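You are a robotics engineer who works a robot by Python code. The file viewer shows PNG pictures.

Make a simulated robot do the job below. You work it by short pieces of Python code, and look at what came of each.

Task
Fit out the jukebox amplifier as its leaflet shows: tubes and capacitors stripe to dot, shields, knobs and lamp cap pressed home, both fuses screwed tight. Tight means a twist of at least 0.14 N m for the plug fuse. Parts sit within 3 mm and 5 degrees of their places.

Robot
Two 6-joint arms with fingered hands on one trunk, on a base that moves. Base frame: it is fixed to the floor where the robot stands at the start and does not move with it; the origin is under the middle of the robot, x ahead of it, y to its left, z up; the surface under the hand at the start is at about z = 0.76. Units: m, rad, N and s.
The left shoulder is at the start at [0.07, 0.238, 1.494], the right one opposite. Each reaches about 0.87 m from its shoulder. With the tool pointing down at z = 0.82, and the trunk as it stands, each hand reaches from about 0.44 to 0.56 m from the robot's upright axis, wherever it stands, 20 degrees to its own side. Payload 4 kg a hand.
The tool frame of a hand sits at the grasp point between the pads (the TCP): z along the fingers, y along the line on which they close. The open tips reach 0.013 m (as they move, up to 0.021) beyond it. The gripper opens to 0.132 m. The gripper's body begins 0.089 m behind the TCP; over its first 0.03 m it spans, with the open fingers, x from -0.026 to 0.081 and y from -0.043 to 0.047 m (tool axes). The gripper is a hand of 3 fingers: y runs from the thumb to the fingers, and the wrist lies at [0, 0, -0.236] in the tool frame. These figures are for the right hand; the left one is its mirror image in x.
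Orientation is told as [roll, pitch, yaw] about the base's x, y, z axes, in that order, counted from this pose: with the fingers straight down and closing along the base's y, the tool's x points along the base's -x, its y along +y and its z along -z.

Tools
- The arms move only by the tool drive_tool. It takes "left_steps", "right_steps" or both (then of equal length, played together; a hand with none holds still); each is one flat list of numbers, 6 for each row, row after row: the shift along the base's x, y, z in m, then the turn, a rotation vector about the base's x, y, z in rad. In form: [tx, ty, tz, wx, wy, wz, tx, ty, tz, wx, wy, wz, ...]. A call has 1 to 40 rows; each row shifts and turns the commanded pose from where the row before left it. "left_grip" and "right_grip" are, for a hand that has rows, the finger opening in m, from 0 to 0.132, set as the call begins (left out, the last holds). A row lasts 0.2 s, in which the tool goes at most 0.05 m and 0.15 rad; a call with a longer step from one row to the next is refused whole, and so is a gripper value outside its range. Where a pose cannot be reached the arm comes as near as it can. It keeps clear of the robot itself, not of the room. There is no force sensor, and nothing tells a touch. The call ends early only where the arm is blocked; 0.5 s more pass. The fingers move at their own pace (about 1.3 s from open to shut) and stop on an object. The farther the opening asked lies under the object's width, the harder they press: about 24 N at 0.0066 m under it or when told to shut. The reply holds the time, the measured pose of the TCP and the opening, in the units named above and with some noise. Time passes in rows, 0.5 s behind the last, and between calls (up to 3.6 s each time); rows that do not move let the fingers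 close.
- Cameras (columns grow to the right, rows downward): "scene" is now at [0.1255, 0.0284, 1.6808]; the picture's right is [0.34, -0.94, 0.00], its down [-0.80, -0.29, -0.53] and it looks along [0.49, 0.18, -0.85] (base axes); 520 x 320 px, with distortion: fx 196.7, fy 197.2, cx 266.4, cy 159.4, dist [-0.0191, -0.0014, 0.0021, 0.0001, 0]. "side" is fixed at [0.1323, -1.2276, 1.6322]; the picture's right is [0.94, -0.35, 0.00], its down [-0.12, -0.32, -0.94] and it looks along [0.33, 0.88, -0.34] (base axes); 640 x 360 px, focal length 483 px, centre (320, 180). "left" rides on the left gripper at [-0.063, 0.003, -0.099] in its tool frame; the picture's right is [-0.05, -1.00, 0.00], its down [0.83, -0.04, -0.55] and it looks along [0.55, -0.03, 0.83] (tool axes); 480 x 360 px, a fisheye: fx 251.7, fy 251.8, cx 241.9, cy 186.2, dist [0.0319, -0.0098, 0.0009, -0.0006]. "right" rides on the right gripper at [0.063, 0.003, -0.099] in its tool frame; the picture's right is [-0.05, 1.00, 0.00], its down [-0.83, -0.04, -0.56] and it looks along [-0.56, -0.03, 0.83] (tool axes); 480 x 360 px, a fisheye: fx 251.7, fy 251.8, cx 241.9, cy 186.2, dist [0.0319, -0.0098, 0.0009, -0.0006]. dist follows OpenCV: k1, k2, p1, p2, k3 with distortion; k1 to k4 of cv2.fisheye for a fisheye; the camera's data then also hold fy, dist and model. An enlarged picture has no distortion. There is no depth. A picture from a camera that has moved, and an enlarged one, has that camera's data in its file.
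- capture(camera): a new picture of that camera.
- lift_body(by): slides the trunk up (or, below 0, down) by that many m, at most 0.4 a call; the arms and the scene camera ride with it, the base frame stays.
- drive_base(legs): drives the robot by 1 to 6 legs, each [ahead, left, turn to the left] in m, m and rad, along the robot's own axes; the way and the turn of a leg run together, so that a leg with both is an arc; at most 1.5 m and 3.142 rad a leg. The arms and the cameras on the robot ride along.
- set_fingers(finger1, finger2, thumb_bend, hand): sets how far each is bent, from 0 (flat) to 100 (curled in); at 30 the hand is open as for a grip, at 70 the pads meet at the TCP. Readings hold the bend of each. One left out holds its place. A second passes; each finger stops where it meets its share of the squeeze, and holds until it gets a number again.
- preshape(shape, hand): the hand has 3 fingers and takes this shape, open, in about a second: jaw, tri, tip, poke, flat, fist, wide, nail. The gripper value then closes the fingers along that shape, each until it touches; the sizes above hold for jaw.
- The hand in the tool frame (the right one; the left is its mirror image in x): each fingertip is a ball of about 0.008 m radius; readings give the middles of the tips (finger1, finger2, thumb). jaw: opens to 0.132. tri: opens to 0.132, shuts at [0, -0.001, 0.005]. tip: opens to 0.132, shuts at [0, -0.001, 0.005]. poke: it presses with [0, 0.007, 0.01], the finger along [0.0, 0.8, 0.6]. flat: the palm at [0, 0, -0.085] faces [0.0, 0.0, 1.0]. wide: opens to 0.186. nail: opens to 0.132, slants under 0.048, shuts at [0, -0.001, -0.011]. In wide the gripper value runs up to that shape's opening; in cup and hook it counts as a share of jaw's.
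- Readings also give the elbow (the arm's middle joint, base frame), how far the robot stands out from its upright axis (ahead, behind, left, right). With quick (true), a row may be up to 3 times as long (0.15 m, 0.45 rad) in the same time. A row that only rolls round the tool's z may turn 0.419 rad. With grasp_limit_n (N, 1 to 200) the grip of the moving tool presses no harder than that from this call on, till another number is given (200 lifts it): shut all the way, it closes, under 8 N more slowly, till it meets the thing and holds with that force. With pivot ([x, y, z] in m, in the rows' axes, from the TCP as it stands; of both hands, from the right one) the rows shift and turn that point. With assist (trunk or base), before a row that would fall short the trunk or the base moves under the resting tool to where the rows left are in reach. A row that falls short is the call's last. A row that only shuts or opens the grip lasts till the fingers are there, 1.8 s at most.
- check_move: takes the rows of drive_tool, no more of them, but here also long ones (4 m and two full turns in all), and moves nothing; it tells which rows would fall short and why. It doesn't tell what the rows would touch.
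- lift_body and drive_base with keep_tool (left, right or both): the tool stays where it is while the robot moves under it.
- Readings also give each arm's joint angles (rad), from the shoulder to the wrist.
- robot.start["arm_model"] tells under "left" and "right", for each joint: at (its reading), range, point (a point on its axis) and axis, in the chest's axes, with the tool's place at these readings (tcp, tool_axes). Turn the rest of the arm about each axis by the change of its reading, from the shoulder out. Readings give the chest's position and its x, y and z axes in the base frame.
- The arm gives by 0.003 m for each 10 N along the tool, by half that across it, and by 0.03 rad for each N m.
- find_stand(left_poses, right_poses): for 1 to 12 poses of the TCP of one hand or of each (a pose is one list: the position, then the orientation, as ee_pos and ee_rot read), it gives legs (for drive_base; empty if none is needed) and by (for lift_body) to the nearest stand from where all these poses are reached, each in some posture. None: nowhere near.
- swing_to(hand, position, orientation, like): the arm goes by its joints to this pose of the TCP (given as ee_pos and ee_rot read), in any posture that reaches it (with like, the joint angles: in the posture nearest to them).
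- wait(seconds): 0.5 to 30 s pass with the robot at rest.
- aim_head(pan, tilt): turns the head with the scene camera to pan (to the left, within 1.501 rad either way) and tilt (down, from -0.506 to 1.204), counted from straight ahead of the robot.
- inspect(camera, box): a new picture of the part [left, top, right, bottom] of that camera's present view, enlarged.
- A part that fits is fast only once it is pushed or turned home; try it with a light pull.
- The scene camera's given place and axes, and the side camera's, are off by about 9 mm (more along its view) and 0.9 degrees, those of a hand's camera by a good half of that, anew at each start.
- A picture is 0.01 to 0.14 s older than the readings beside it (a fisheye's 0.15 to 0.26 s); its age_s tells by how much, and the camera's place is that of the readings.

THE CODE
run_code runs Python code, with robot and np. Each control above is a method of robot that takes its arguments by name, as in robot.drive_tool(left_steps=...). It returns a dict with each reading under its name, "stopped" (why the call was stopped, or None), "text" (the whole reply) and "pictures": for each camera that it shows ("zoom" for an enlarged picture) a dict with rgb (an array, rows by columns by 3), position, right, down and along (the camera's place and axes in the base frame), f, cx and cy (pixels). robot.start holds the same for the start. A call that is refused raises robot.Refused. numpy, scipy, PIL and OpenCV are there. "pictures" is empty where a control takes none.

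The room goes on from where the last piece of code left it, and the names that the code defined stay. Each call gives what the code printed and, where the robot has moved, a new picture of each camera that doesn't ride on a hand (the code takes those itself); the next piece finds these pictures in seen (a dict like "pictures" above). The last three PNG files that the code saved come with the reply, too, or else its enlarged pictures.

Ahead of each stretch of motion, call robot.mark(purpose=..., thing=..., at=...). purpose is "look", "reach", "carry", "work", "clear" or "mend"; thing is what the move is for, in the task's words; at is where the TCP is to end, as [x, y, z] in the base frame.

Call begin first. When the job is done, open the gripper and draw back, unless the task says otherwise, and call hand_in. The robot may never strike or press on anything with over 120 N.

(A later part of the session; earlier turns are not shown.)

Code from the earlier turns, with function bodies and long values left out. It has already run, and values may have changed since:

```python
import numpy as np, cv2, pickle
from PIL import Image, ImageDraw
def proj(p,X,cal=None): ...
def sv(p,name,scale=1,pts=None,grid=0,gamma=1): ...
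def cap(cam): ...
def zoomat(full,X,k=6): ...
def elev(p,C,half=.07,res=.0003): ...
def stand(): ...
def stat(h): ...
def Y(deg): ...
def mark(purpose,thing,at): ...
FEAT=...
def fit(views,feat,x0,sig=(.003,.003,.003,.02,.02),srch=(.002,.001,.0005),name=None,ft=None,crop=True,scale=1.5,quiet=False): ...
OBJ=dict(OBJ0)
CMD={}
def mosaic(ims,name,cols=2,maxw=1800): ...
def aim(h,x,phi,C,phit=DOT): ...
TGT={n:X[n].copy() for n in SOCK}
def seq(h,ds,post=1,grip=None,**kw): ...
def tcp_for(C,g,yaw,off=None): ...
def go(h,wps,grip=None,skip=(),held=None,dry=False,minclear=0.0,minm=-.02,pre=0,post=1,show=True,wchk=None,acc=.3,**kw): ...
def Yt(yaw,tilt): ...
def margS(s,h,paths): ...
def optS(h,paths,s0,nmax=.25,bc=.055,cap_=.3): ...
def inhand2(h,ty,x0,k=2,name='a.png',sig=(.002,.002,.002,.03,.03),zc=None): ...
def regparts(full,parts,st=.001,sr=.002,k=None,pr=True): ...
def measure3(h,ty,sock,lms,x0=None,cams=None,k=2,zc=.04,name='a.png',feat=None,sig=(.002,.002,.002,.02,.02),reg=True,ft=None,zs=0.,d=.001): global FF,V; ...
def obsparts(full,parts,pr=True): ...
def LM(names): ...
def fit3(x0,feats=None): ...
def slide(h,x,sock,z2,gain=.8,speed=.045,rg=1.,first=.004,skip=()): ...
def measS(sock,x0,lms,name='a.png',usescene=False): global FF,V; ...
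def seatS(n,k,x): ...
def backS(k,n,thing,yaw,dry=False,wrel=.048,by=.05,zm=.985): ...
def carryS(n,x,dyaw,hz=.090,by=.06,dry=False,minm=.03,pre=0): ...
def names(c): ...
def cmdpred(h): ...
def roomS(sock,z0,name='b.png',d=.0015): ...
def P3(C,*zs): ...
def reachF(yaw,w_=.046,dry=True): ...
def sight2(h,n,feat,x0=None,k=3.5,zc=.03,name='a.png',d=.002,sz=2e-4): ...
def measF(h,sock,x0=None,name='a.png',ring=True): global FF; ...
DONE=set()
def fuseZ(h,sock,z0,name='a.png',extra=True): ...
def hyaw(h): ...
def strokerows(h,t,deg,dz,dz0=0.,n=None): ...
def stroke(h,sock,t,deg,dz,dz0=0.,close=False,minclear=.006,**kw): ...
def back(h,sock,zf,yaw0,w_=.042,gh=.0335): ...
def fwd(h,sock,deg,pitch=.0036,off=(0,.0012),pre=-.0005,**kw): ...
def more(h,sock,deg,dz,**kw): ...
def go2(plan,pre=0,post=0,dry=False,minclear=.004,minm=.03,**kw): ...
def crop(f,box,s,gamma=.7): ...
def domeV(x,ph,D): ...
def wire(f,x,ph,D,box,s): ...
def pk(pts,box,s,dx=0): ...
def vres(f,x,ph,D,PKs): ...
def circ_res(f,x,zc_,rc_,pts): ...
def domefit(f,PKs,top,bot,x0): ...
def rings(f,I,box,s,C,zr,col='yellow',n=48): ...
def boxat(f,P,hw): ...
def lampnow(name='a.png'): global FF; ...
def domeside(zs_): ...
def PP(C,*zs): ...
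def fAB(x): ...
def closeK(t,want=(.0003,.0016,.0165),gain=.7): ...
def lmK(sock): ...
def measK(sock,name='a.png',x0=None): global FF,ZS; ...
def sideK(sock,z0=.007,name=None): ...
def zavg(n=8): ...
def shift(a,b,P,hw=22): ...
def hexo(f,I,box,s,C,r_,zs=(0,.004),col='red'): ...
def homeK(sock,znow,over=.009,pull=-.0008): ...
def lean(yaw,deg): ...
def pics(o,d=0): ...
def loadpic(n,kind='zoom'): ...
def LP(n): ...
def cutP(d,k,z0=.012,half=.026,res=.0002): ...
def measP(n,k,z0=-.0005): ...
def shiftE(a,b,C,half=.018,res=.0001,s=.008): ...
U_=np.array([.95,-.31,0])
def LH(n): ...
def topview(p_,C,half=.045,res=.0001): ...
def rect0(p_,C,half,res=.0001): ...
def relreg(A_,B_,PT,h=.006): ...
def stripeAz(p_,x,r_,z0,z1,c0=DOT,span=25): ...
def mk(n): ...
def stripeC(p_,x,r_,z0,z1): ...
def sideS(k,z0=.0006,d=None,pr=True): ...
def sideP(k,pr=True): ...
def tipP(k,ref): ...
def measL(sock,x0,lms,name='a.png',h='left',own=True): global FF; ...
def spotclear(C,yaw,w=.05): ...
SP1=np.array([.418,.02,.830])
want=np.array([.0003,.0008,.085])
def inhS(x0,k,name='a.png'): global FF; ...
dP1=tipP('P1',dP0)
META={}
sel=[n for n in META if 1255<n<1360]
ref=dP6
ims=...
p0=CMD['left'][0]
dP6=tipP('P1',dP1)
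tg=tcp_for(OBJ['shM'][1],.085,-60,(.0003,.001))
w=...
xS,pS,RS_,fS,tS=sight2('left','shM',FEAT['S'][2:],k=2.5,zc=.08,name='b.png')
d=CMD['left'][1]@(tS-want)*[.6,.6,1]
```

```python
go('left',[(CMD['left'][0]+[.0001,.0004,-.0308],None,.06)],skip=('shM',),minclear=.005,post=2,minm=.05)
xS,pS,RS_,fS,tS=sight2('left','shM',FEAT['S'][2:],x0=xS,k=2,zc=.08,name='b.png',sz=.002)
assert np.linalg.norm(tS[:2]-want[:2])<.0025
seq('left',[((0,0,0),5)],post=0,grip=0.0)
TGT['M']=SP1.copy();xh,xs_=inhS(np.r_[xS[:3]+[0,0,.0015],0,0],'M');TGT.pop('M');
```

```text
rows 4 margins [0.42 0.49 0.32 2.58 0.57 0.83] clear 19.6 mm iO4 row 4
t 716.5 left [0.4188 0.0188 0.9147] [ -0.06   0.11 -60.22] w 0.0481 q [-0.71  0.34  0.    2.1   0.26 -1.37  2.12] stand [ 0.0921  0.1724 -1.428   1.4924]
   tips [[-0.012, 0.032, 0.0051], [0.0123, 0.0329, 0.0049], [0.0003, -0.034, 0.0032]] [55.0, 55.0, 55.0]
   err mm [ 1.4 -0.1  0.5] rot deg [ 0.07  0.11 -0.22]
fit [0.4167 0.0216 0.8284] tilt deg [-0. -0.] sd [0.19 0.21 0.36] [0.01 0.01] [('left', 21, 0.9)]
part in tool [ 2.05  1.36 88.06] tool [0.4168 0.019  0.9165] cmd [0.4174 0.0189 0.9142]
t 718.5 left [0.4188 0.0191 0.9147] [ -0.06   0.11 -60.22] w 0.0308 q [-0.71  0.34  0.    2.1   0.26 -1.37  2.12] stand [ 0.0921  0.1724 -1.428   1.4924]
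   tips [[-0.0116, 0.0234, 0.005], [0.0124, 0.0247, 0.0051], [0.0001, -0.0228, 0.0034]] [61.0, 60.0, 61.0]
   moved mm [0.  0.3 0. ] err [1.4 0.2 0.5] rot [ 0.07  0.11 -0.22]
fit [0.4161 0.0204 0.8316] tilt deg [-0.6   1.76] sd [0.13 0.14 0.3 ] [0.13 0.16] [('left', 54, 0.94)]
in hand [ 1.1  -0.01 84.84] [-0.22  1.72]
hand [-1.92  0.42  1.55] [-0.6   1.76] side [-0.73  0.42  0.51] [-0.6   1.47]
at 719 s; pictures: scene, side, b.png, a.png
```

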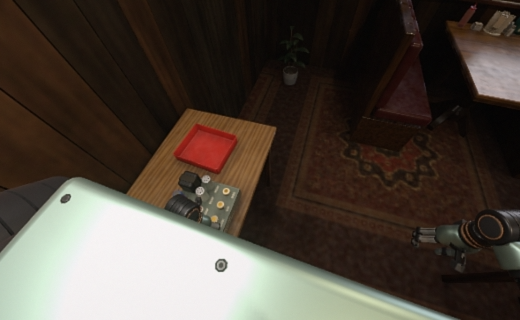

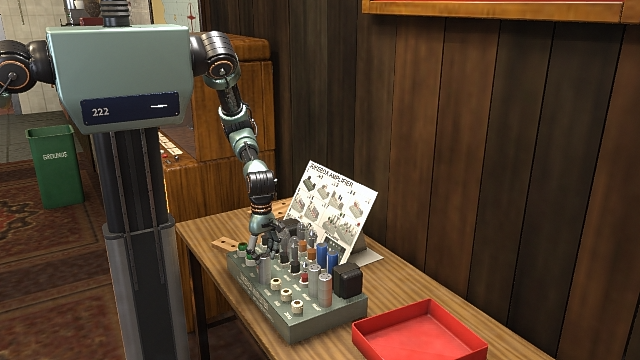

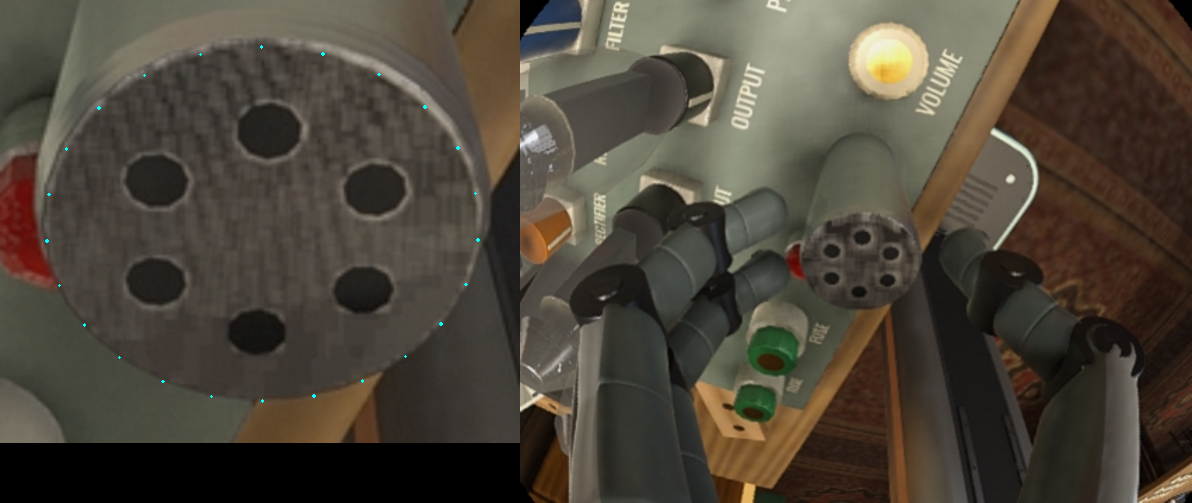

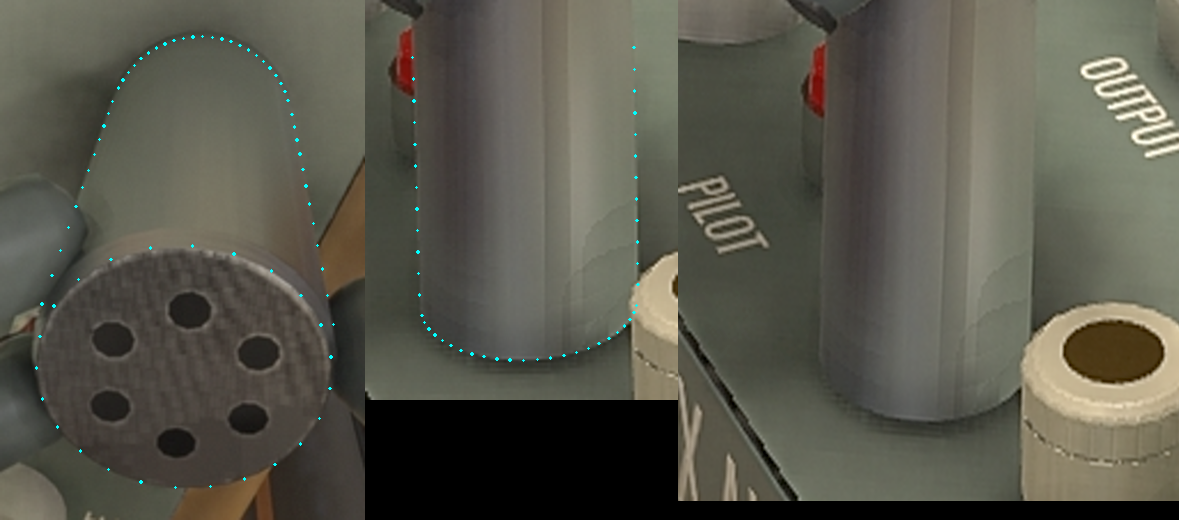

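```python
HS=('S',.0845-.008)
p0,R0_=CMD['left'];xv=cmdpred('left');xv[3:]=np.radians([-.5,1.55]);print(xv)
ph,Rh=aim('left',xv,None,TGT['S1']+[0,0,.092]);print(ph)
wM=[(p0+[0,0,.02],None,.06,.005),(p0+[.004,-.006,.055],None,.15,.015),(np.array([.462,-.04,ph[2]+.003]),Rh,.18,.025),(ph+[-.012,0,.003],None,.15,.008),(ph,None,.06)]
pp,ro=go('left',wM,skip=('shM','iP1','sP1','chassis'),held=HS,dry=True)
print([(round(float(np.linalg.norm(q_[:2]-ph[:2])*1000),1),round((q_[2]-ph[2]+.092)*1000)) for q_ in pp])
mark('mend','shield',ph-[0,0,.092])
go('left',wM,skip=('shM','iP1','sP1','chassis'),held=HS,minclear=.008,minm=.05,post=2)
xh,xs_=inhS(cmdpred('left'),'S1','b.png')
x=measL('S1',xh,['S2','S3','C1','C2','F2','F1'],own=False)
```

```text
[ 0.4168  0.0199  0.8294 -0.0087  0.0271]
[ 0.5248 -0.0418  1.0068]
rows 10 margins [0.43 0.31 0.24 2.06 0.41 0.54] clear 20.4 mm iK1 row 2
[(123.4, -1), (123.4, 5), (123.4, 16), (121.3, 31), (114.0, 54), (90.4, 73), (66.0, 89), (38.9, 95), (17.5, 95), (5.3, 93), (0.0, 92)]
rows 10 margins [0.43 0.31 0.24 2.06 0.41 0.54] clear 20.4 mm iK1 row 2
t 721.6 left [ 0.5239 -0.0429  1.0072] [  1.2   -0.23 -60.1 ] w 0.0307 q [-0.64  1.09  0.    2.15  0.82 -1.28  2.49] stand [ 0.0921  0.1724 -1.428   1.4927]
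   tips [[-0.0116, 0.0234, 0.005], [0.0124, 0.0247, 0.0051], [0.0001, -0.0228, 0.0034]] [61.0, 60.0, 61.0]
   err mm [-0.9 -1.1  0.4] rot deg [-0.1   0.39 -0.1 ]
fit [ 0.5266 -0.0411  0.9219] tilt deg [-1.01  0.05] sd [0.11 0.13 0.26] [0.11 0.1 ] [('left', 64, 0.84)]
in hand [ 0.07 -0.1  84.88] [0.63 1.74]
hand [ 0.03 -0.97 91.88] [-1.01  0.05] side [-0.55 -0.97 91.63] [-1.01  0.08]
 reg left 5 [ 0.63 -0.33  0.17 -0.75 -2.35  2.49] rms 0.65
left S2(-0.1,0.5|0.66) C1(-0.2,-0.3|0.73) C2(0.3,0.1|0.66) F2(-0.0,0.0|0.46) F1(0.0,0.1|0.54)
 reg left 5 [ 0.42 -0.49  0.49 -0.95 -3.19  2.23] rms 0.85
fit [ 0.5274 -0.0418  0.9223] tilt deg [-1.02 -0.13] sd [0.12 0.14 0.26] [0.11 0.11] [('left', 61, 0.85)]
fit [ 0.5274 -0.0418  0.9222] tilt deg [-1.09 -0.08] sd [0.11 0.13 0.2 ] [0.1 0.1] [('left', 60, 0.83), ('side', 22, 0.27)]
hand only [ 0.91 -1.68 92.3 ] BOTH [ 0.82 -1.7  92.15] tilt [-1.09 -0.08]
at 722 s; pictures: scene, side, b.png, a.png
```

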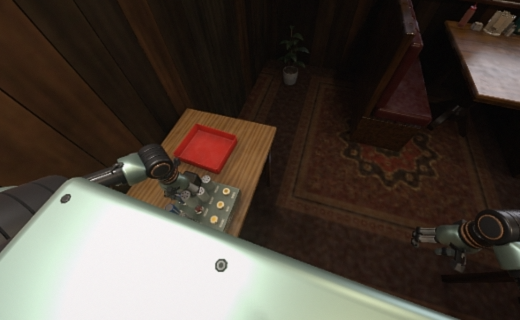

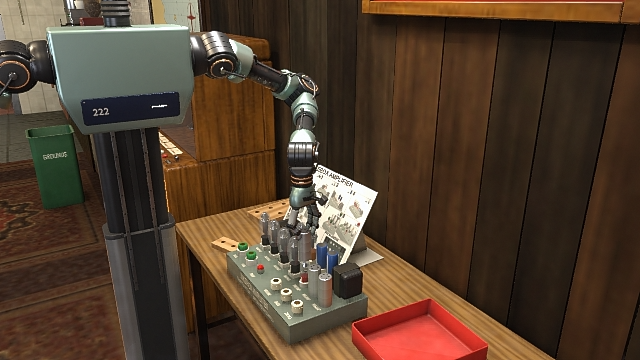

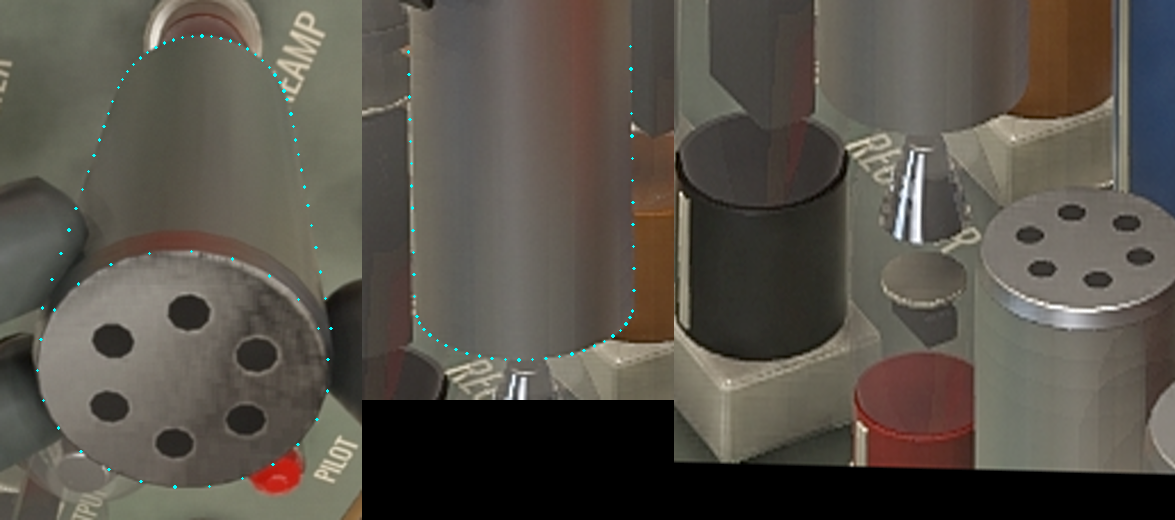

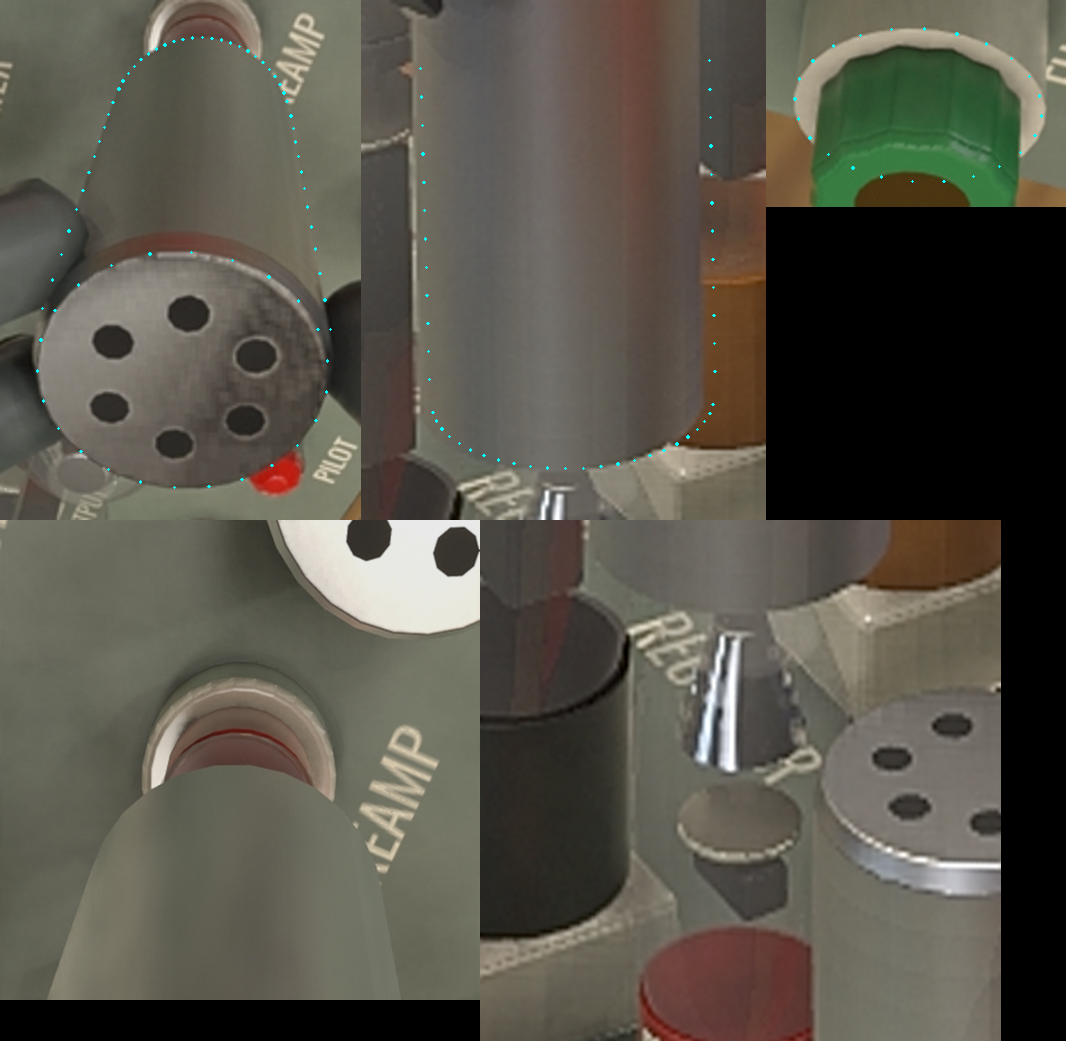

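```python
x=np.r_[TGT['S1']+[-.0005,-.001,.0918],np.radians([-1.0,0])]
slide('left',x,'S1',.0215,gain=.5,first=.003,rg=.8)
x=measL('S1',np.r_[TGT['S1']+[0,0,.0215],0,0],['S2','C2','F2','F1'])
```

```text
t 724.3 left [ 0.526  -0.0435  0.9386] [  1.72   0.29 -60.05] w 0.0308 q [-0.52  0.72  0.    1.94  0.6  -1.37  2.2 ] stand [ 0.0921  0.1724 -1.428   1.4927]
   tips [[-0.0116, 0.0234, 0.005], [0.0124, 0.0247, 0.0051], [0.0001, -0.0228, 0.0034]] [61.0, 61.0, 61.0]
   moved mm [  2.1  -0.6 -68.6] err [ 1.  -1.   2.1] rot [-0.19  0.2  -0.04]
 reg left 5 [-0.53  0.93 -0.59 -1.1  -0.58  0.57] rms 0.98
left S2(0.0,-0.0|0.84) C2(0.2,-0.4|0.98) F2(0.1,0.1|0.48) F1(0.0,0.2|0.53) own(-0.3,0.4|0.89)
 reg left 5 [-0.55  0.86 -0.67 -0.86 -0.88  1.02] rms 0.82
fit [ 0.527  -0.0404  0.8529] tilt deg [-0.44 -0.35] sd [0.12 0.15 0.25] [0.13 0.11] [('left', 61, 0.89)]
fit [ 0.5273 -0.0406  0.8531] tilt deg [-0.43 -0.45] sd [0.11 0.12 0.14] [0.1 0.1] [('left', 62, 0.84), ('side', 33, 0.73)]
hand only [ 0.47 -0.29 22.88] BOTH [ 0.73 -0.47 23.13] tilt [-0.43 -0.45]
at 724 s; pictures: scene, side, a.png
```

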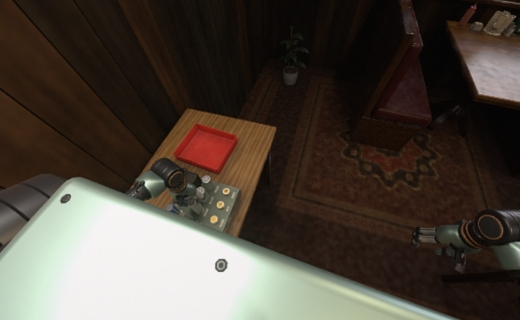

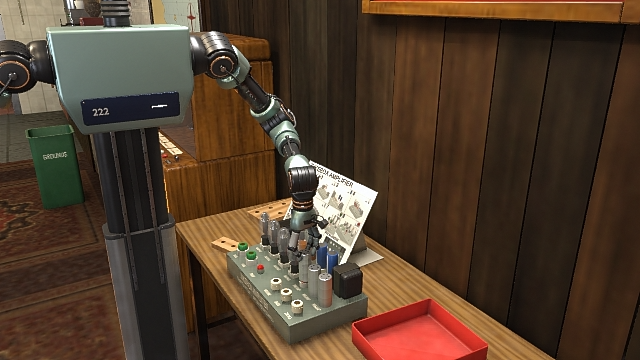

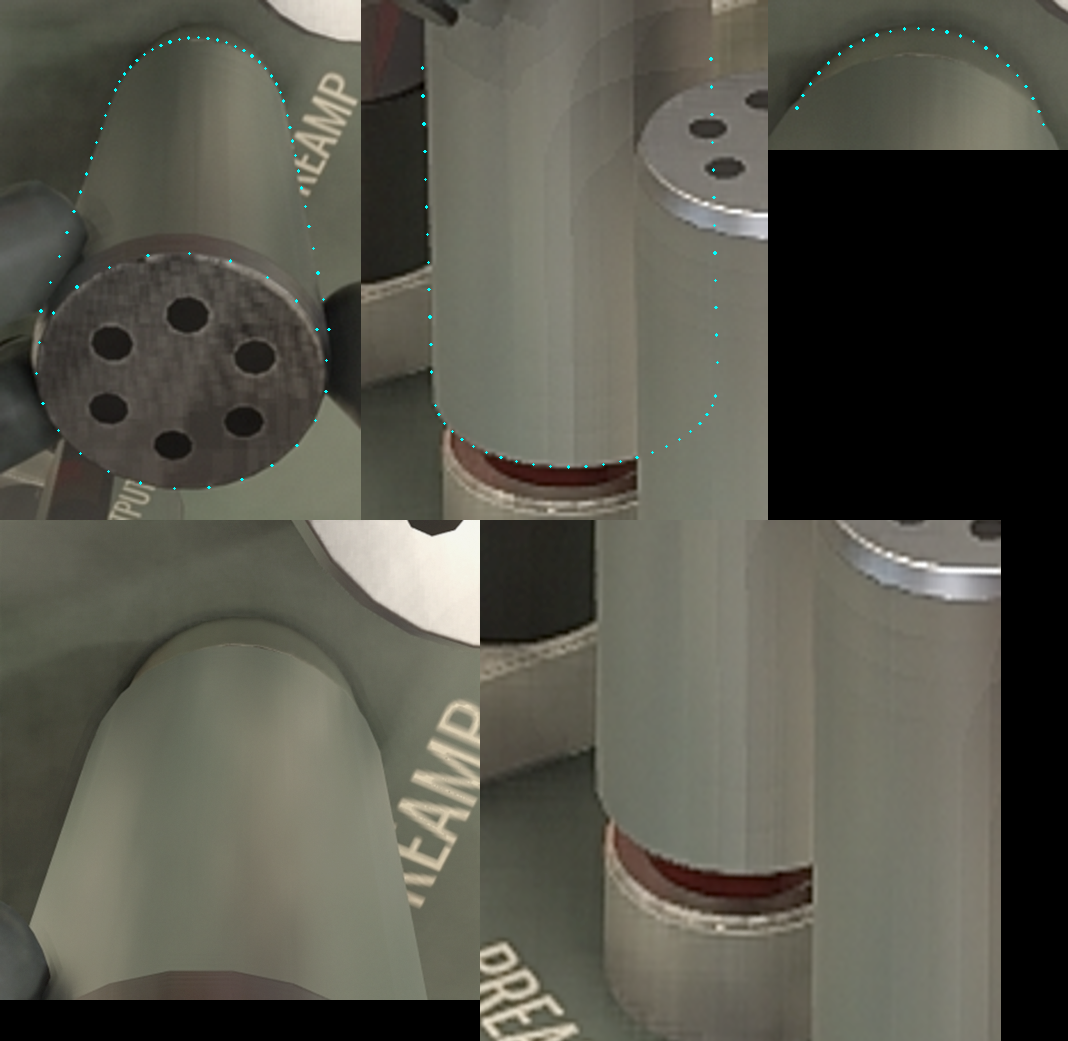

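```python
seq('left',[((-.0006,.0004,-.003),1),((0,0,-.008),2)])
x=measL('S1',np.r_[TGT['S1']+[0,0,.012],0,0],['S2','C2','F2','F1'])
```

```text
t 725.2 left [ 0.5248 -0.0442  0.9267] [  1.72   0.29 -60.05] w 0.0308 q [-0.5   0.67  0.    1.9   0.57 -1.36  2.17] stand [ 0.0921  0.1724 -1.428   1.4927]
   tips [[-0.0116, 0.0234, 0.005], [0.0124, 0.0247, 0.0051], [0.0001, -0.0228, 0.0034]] [61.0, 61.0, 61.0]
   moved mm [ -1.2  -0.7 -11.9] err [ 0.4 -2.1  1.2] rot [-0.19  0.2  -0.04]
 reg left 4 [-1.04 -0.29  1.13 -0.68  0.45  0.48] rms 0.91
left S2(0.1,-0.5|0.75) C2(0.3,-1.1|0.98) F2(0.2,-0.3|0.45) F1(0.0,-0.2|0.55) own(0.3,-1.3|0.49)
 reg left 5 [-1.42  0.46  0.96  0.03 -1.16  1.36] rms 1.07
fit [ 0.5263 -0.0407  0.8442] tilt deg [-0.25 -0.3 ] sd [0.1  0.11 0.26] [0.11 0.1 ] [('left', 62, 0.9)]
fit [ 0.5263 -0.0408  0.8445] tilt deg [-0.2  -0.24] sd [0.09 0.11 0.24] [0.1 0.1] [('left', 64, 0.94), ('side', 16, 0.31)]
hand only [-0.25 -0.62 14.21] BOTH [-0.2  -0.7  14.48] tilt [-0.2  -0.24]
at 725 s; pictures: scene, side, a.png
```

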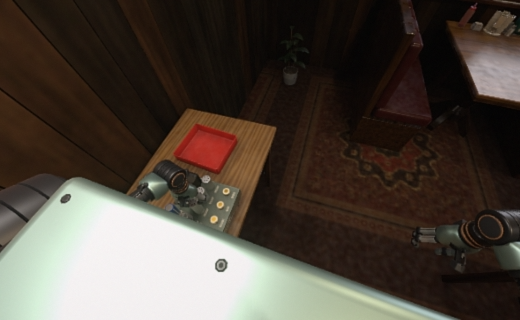

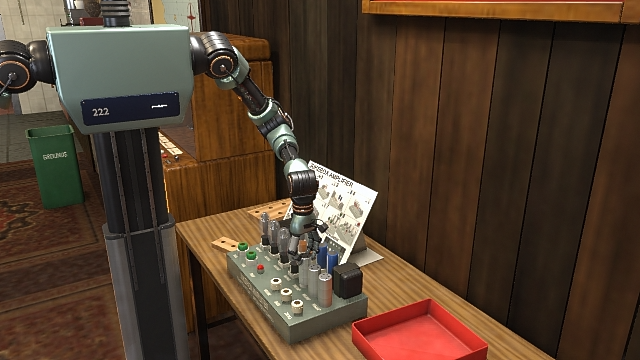

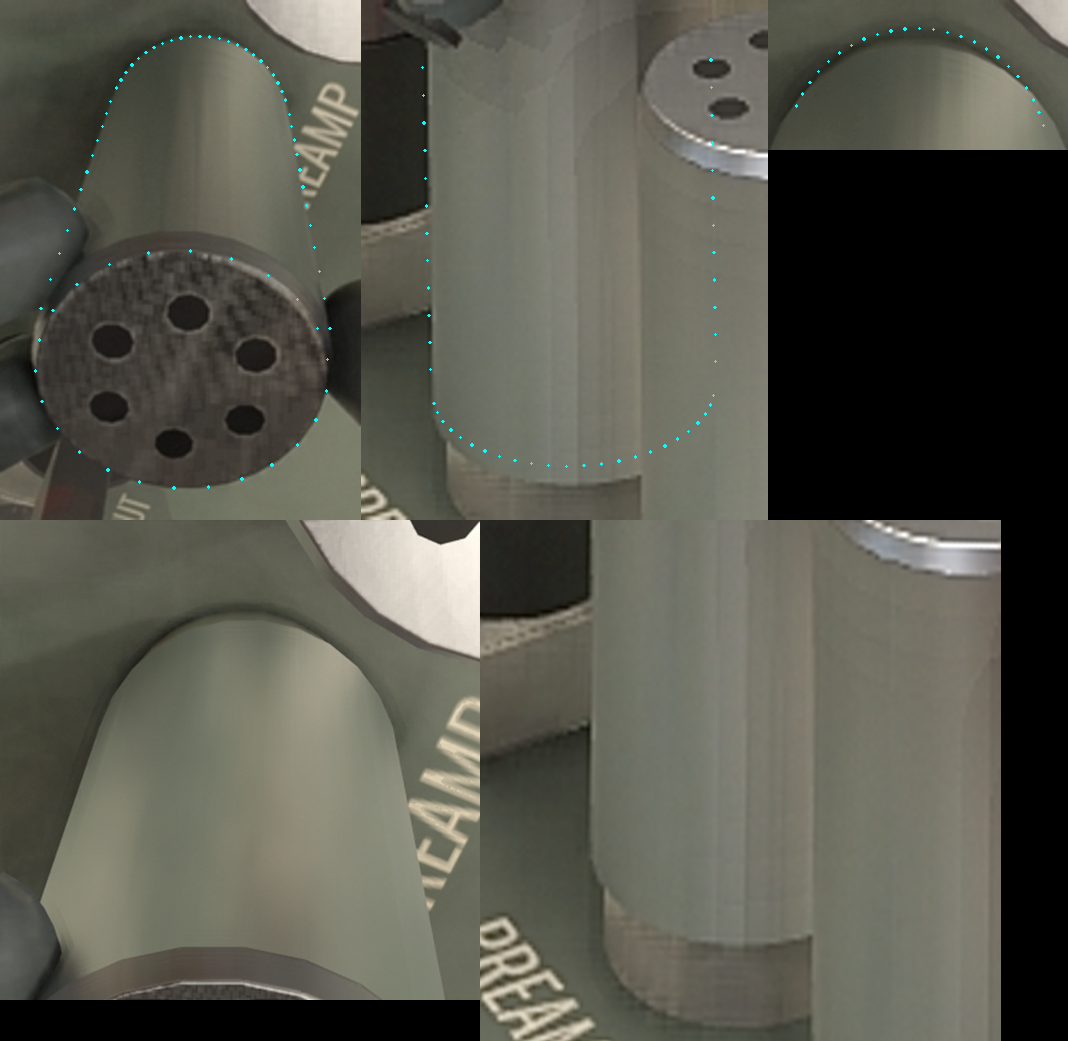

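```python
mark('work','shield',CMD['left'][0]-[0,0,.0115])
seq('left',[((0,.0004,-.003),1),((0,0,-.0182),5),((0,0,0),2)])
_=sideS('S1');dA=_[2]
seq('left',[((0,0,.008),3)])
xt,xb,z_=sideS('S1')
print('ref');sideS('S1',d=LP(2949))
sv(elev(z_,TGT['S1']+[0,0,.045],.055,.0002),'a.png',1,gamma=.8);
```

```text
t 727.1 left [ 0.525  -0.0423  0.9125] [  2.12   0.   -60.16] w 0.0325 q [-0.48  0.63  0.    1.86  0.54 -1.34  2.13] stand [ 0.0921  0.1724 -1.428   1.4915]
   tips [[-0.0116, 0.0234, 0.005], [0.0119, 0.0245, 0.0038], [-0.0004, -0.0225, 0.0023]] [61.0, 60.0, 61.0]
   moved mm [  0.2   1.9 -14.2] err [ 0.6 -0.6  8.2] rot [-0.24 -0.29 -0.16]
S1 top [-0.13  0.05] 15.6 foot [ 0.28 -0.01] 20.3
t 728.0 left [ 0.5253 -0.0425  0.9142] [  1.89   0.34 -59.99] w 0.0322 q [-0.49  0.64  0.    1.87  0.55 -1.35  2.14] stand [ 0.0921  0.1724 -1.428   1.4915]
   tips [[-0.0116, 0.0234, 0.005], [0.0122, 0.0237, 0.0048], [-0.0004, -0.0225, 0.0023]] [61.0, 60.0, 61.0]
   moved mm [ 0.3 -0.2  1.7] err [ 0.9 -0.8  1.9] rot [-0.06  0.08  0.02]
S1 top [-0.08  0.74] 15.2 foot [0.15 0.64] 27.2
ref
S1 top [-0.12  0.83] 16.8 foot [0.1  0.99] 27.3
at 728 s; pictures: scene, side, a.png
```

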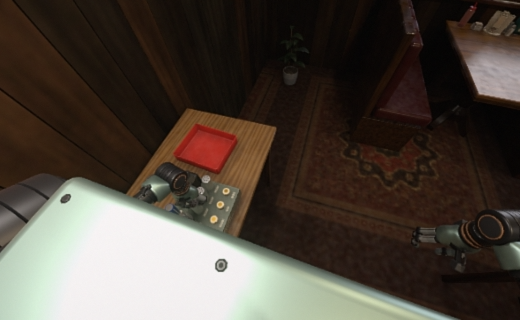

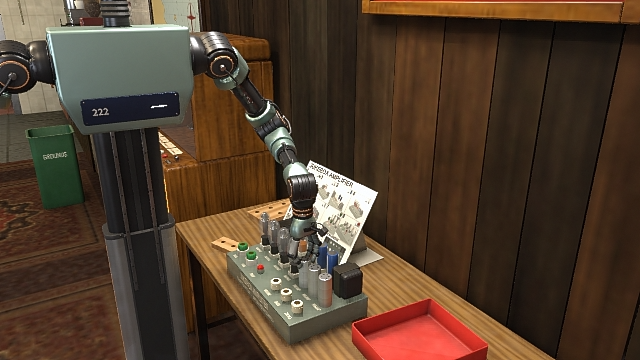

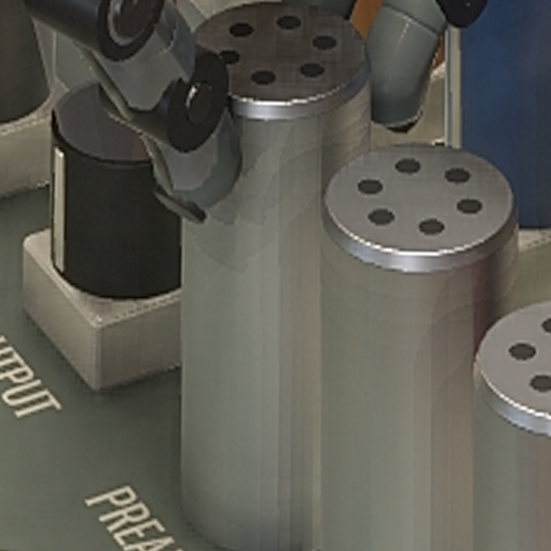

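```python
xt,xb,z_=sideS('S1');xt,xb,z_=sideS('S1')
sv(elev(z_,TGT['S1']+[0,0,.045],.055,.0002),'a.png',1,gamma=.8);
```

```text
S1 top [-0.1   0.78] 15.5 foot [0.17 0.63] 27.5
S1 top [-0.13  0.81] 15.1 foot [0.17 0.64] 27.0
at 728 s; pictures: a.png
```

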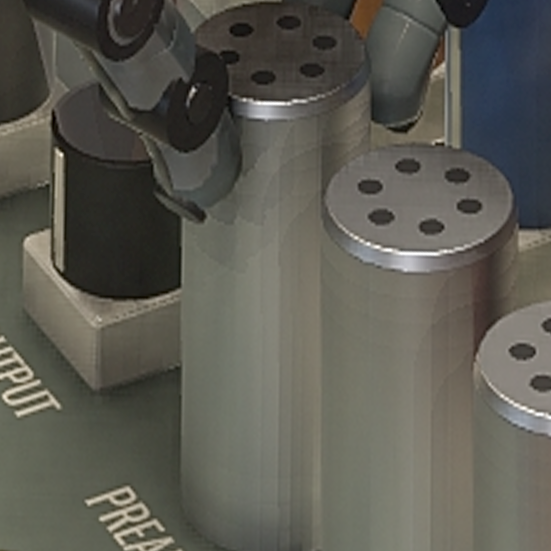

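```python
seq('left',[((0,.0002,.0022),1)],post=1)
xt,xb,z_=sideS('S1')
sv(elev(z_,TGT['S1']+[0,0,.045],.055,.0002),'a.png',1,gamma=.8);
```

```text
t 728.5 left [ 0.5253 -0.0424  0.9147] [  1.78   0.4  -59.99] w 0.032 q [-0.49  0.64  0.    1.87  0.55 -1.35  2.14] stand [ 0.0921  0.1724 -1.428   1.492 ]
   tips [[-0.0116, 0.0234, 0.005], [0.0122, 0.0237, 0.0048], [0.0002, -0.023, 0.0029]] [61.0, 60.0, 61.0]
   moved mm [0.  0.1 0.5] err [ 0.9 -0.9  0.2] rot [-0.06  0.21  0.02]
S1 top [0.   0.94] 15.0 foot [0.12 0.98] 26.4
at 729 s; pictures: scene, side, a.png
```

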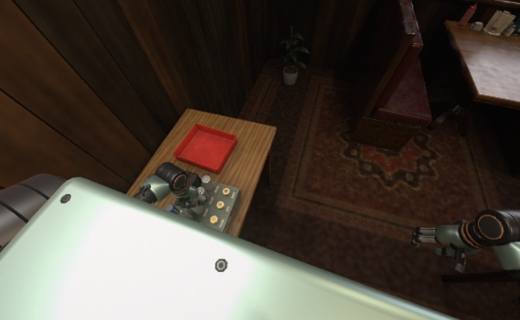

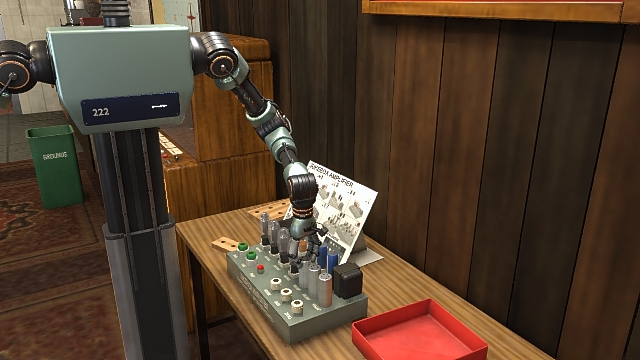

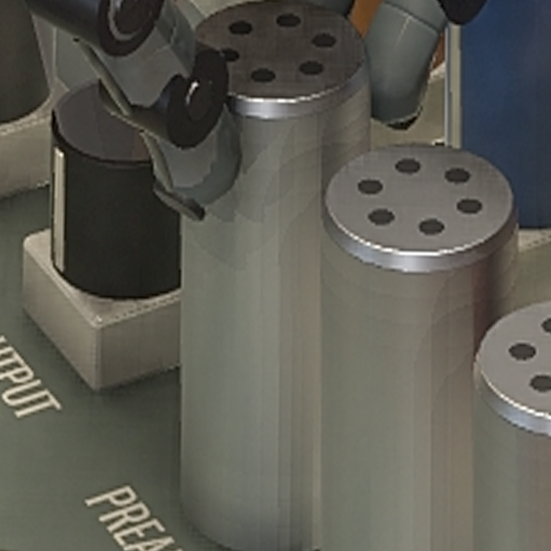

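```python
seq('left',[((0,0,-.009),3),((0,0,0),1)],post=0)
xt,xb,z_=sideS('S1')
sv(elev(z_,TGT['S1']+[0,0,.045],.055,.0002),'a.png',1,gamma=.8);
```

```text
t 729.4 left [ 0.5247 -0.0431  0.9137] [  2.01   0.06 -60.28] w 0.032 q [-0.48  0.63  0.    1.86  0.54 -1.35  2.13] stand [ 0.0921  0.1724 -1.428   1.4936]
   tips [[-0.0116, 0.0234, 0.005], [0.0122, 0.0237, 0.0048], [0.0005, -0.0226, 0.0026]] [61.0, 60.0, 61.0]
   moved mm [-0.6 -0.7 -1. ] err [ 0.3 -1.6  8.2] rot [-0.25 -0.16 -0.27]
S1 top [-0.2  0.9] 15.1 foot [0.12 0.96] 25.7
at 729 s; pictures: scene, side, a.png
```

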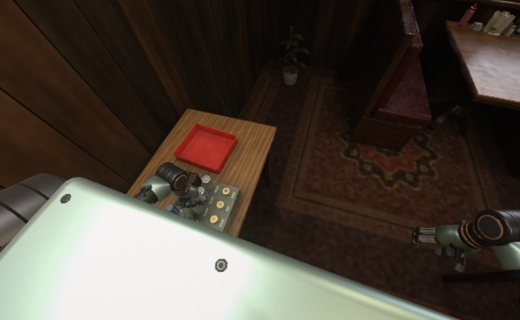

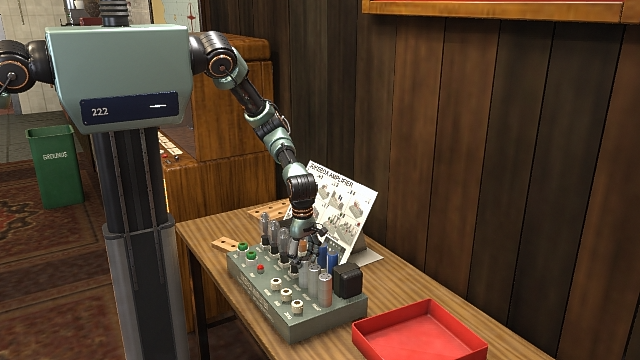

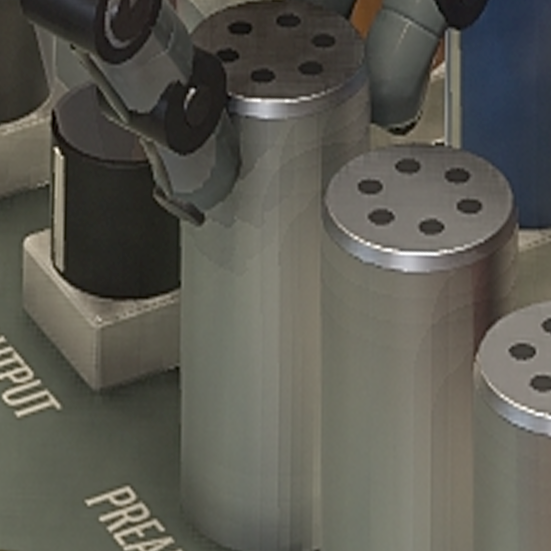

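```python
OBJ.pop('shM',None);OBJ['iS1']=('S',TGT['S1'].copy());DONE.add('S1')
park=np.array([.30,-.20,1.04]);print(ARM['left'].solve(stand(),np.array([park]),Y(-85))[1].round(2))
mark('clear','shield',park)
seq('left',[((0,0,.0072),2)],post=0)
seq('left',[((0,0,0),2)],post=0,grip=.05)
_=sideS('S1')
p0=CMD['left'][0]
w=[(p0+[0,0,.035],None,.12,.01),(p0+[-.01,-.02,.085],Y(-62),.2,.03),(park,Y(-85),.22)]
go('left',w,skip=('iS1','iP1','sP1'),minclear=.008,minm=.05,post=1)
for k in('S1','S2','S3'): sideS(k)
for k in('K1','K2','K3'): sideK(k)
fs_=cap('side');fc_=cap('scene')
mosaic([sv(zoomat(fs_,np.array([.51,.04,.87]),3),None,2)],'a.png',1)
```

```text
[[ 1.13 -0.22  0.55  2.45  0.1 ]]
t 730.1 left [ 0.5249 -0.0425  0.9149] [  1.95   0.23 -60.16] w 0.0323 q [-0.49  0.64  0.    1.87  0.55 -1.35  2.14] stand [ 0.0921  0.1724 -1.428   1.4918]
   tips [[-0.0116, 0.0234, 0.005], [0.0122, 0.0237, 0.0048], [-0.0001, -0.0231, 0.0026]] [61.0, 60.0, 61.0]
   moved mm [0.2 0.6 1.2] err [ 0.5 -1.   2.2] rot [-0.13 -0.02 -0.16]
t 731.5 left [ 0.5262 -0.0433  0.9152] [  1.83   0.23 -60.16] w 0.0504 q [-0.49  0.64  0.    1.87  0.55 -1.35  2.14] stand [ 0.0921  0.1724 -1.428   1.4917]
   tips [[-0.0118, 0.0332, 0.0047], [0.0111, 0.0323, 0.0053], [-0.0005, -0.0345, 0.0042]] [55.0, 55.0, 54.0]
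   moved mm [ 1.3 -0.8  0.3] err [ 1.8 -1.8  2.5] rot [-0.18  0.08 -0.16]
S1 top [0.02 0.97] 16.8 foot [0.13 0.97] 25.8
rows 12 margins [ 0.64 -0.23  0.39  2.16  0.05  0.71] clear 17.4 mm iO4 row 1
CHECK: left hand would fall short: row 10, 11, 12 (row 10: the arm would meet the robot's body; short by 0.03 m and 0.052 rad; no clear posture reaches the last pose from here; it does with the base -0.071 m ahead and -0.071 to the left; it does with the tool turned by [-0.017, 0.262, 0.0] rad about the base axes; with assist the robot looks for a place from which the rows are in reach)
Traceback (most recent call last):
  File "code378", line 9, in <module>
    go('left',w,skip=('iS1','iP1','sP1'),minclear=.008,minm=.05,post=1)
    ~~^^^^^^^^^^^^^^^^^^^^^^^^^^^^^^^^^^^^^^^^^^^^^^^^^^^^^^^^^^^^^^^^^
  File "code94", line 18, in go
    assert c>=minclear and m>=minm and ok,'vet failed'
           ^^^^^^^^^^^^^^^^^^^^^^^^^^^^^^
AssertionError: vet failed
at 732 s; pictures: scene, side, 3126_zoom.png
```

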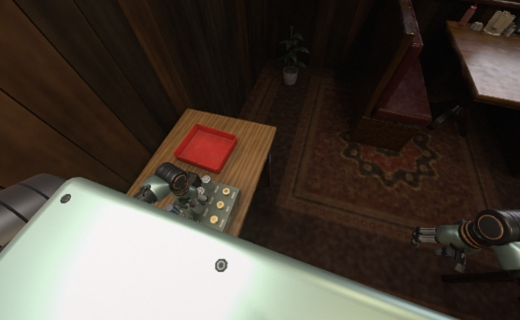

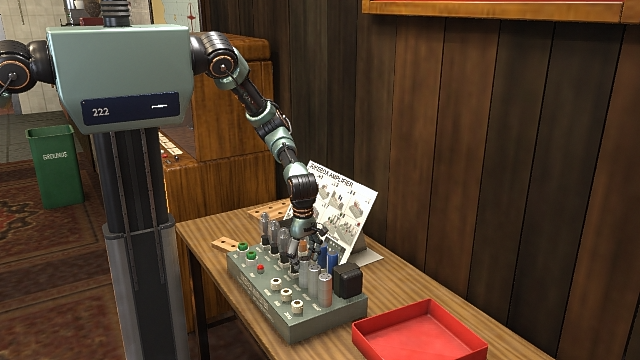

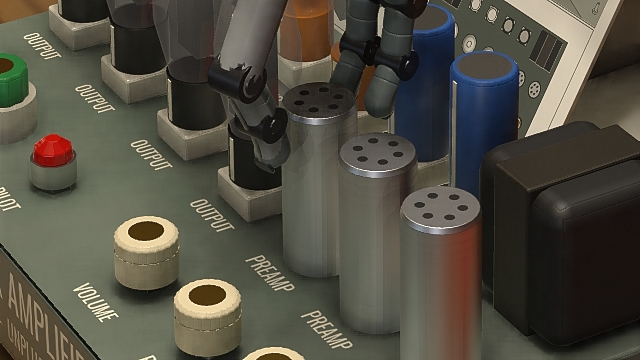

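```python
for c in[(.56,-.26,1.04),(.52,-.27,1.04),(.55,-.24,1.06)]: print(c,ARM['left'].solve(stand(),np.array([c]),Y(-80))[1].round(2))
park=np.array([.55,-.26,1.05]);mark('clear','shield',park)
p0=CMD['left'][0]
w=[(p0+[0,0,.035],None,.12,.01),(p0+[0,-.02,.085],Y(-62),.2,.03),(park,Y(-80),.22)]
go('left',w,skip=('iS1','iP1','sP1'),minclear=.008,minm=.05,post=1)
for k in('S1','S2','S3'): sideS(k)
for k in('K1','K2','K3'): sideK(k)
fs_=cap('side')
mosaic([sv(zoomat(fs_,np.array([.51,.04,.87]),3),None,2.5)],'a.png',1)
```

```text
(0.56, -0.26, 1.04) [[1.44 0.62 1.   2.41 0.19]]
(0.52, -0.27, 1.04) [[1.45 0.52 0.96 2.52 0.15]]
(0.55, -0.24, 1.06) [[1.38 0.67 0.86 2.35 0.13]]
rows 11 margins [0.64 0.49 0.46 2.11 0.15 0.71] clear 17.4 mm iO4 row 1
t 734.1 left [ 0.5487 -0.2575  1.0487] [ -0.4    0.17 -79.81] w 0.0503 q [ 0.27  0.46  0.    1.58  0.47 -1.85  1.61] stand [ 0.0921  0.1724 -1.428   1.4931]
   tips [[-0.0118, 0.0332, 0.0047], [0.0111, 0.0323, 0.0053], [-0.0005, -0.0345, 0.0042]] [55.0, 55.0, 54.0]
   err mm [-1.3  2.5 -1.3] rot deg [0.1  0.42 0.19]
S1 top [0.07 0.97] 19.4 foot [0.07 0.92] 30.4
S2 top [0.04 1.  ] 17.8 foot [0.02 0.95] 35.6
S3 top [0.04 0.9 ] 19.1 foot [-0.15  1.06] 40.8
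K1 side: base at mm [0.08 0.   7.54] score 22.3
K2 side: base at mm [ 0.15 -0.    7.57] score 22.1
K3 side: base at mm [ 0.16 -0.    7.64] score 22.2
at 734 s; pictures: scene, side, a.png
```

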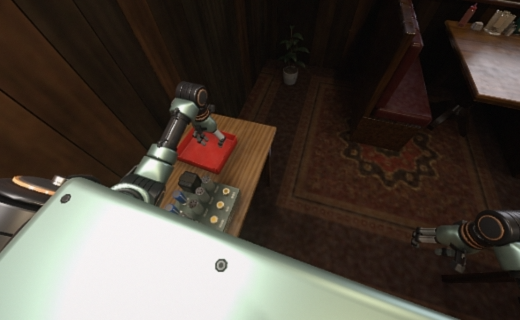

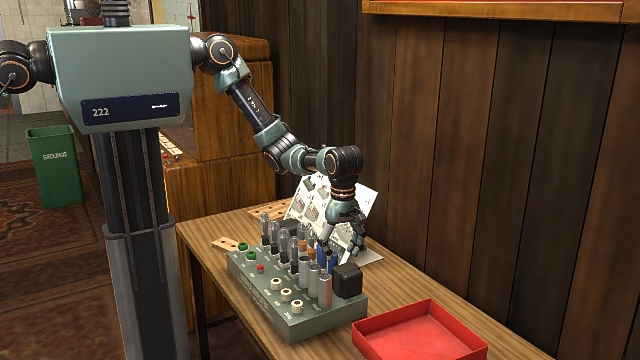

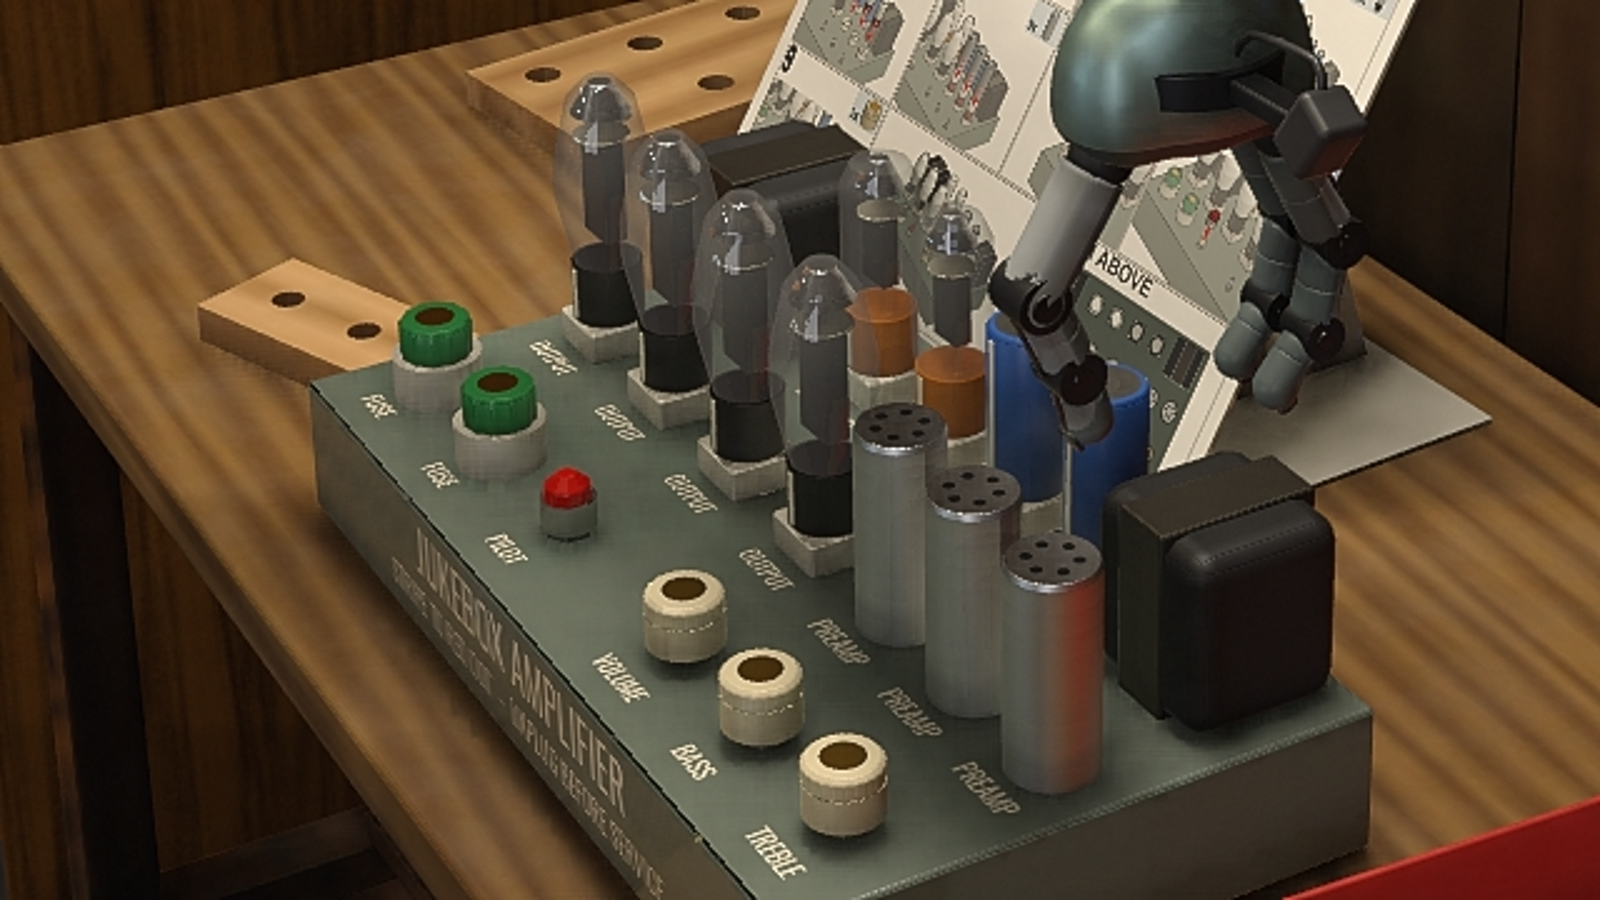

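```python
fs_=cap('side')
def bestref(C,lo,hi):
    L_=[n for n,d in META.items() if lo<=n<=hi and 90<proj(d,C)[0][0]<550 and 70<proj(d,C)[0][1]<290 and d['f']>2800];return L_
for k,dz,lo,hi in(('O1',.108,1000,2300),('O2',.108,1000,2300),('O3',.108,1000,2300),('O4',.108,1000,2300),('R1',.093,1000,2300),('R2',.093,1000,2300),('F1',.025,2250,2730),('F2',.025,2250,2730),('L',.02,2400,2950)):
    C=TGT[k]+[0,0,dz];z=zoomat(fs_,C,6);rs=[(shiftE(LP(n),z,C,half=.011,s=.003),n) for n in bestref(C,lo,hi)[-12:]]
    print(k,max(rs,key=lambda t:t[0][2]) if rs else None)
s0=robot.start['pictures']['side']['rgb']
Image.fromarray(np.hstack([np.array(Image.fromarray(a[140:360,180:520]).resize((918,594),Image.LANCZOS)) for a in(s0,fs_['rgb'])])).save('a.png')
fl=cap('left');mosaic([sv(fl,None,1.6),sv(zoomat(cap('scene'),np.array([.62,-.25,.8]),3),None,1.6)],'b.png',2);stat('left');stat('right')
```

```text
O1 ((np.float64(-0.1), np.float64(-0.0), 0.825), 2181)
O2 ((np.float64(0.0), np.float64(-0.0), 0.803), 2181)
O3 ((np.float64(0.0), np.float64(-0.0), 0.846), 2181)
O4 ((np.float64(0.0), np.float64(-0.0), 0.751), 2181)
R1 ((np.float64(0.0), np.float64(-0.0), 0.907), 2181)
R2 ((np.float64(0.0), np.float64(-0.0), 0.91), 2181)
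F1 None
F2 ((np.float64(0.0), np.float64(-0.0), 0.983), 2286)
L ((np.float64(0.0), np.float64(-0.0), 0.938), 2904)
t 734.1 left [ 0.5487 -0.2575  1.0487] [ -0.4    0.17 -79.81] w 0.0503 q [ 0.27  0.46  0.    1.58  0.47 -1.85  1.61] stand [ 0.0921  0.1724 -1.428   1.4931]
   tips [[-0.0118, 0.0332, 0.0047], [0.0111, 0.0323, 0.0053], [-0.0005, -0.0345, 0.0042]] [55.0, 55.0, 54.0]
t 734.1 right [-0.2486 -0.2403  1.037 ] [  0.17  -0.06 -91.16] w 0.0428 q [-0.24  0.84  0.    2.    0.81 -1.62 -1.09] stand [ 0.0921  0.1724 -1.428   1.4931]
   tips [[0.012, 0.0301, 0.0048], [-0.0116, 0.0301, 0.0044], [0.0001, -0.0314, 0.0052]] [56.0, 57.0, 57.0]
at 734 s; pictures: a.png, b.png
```

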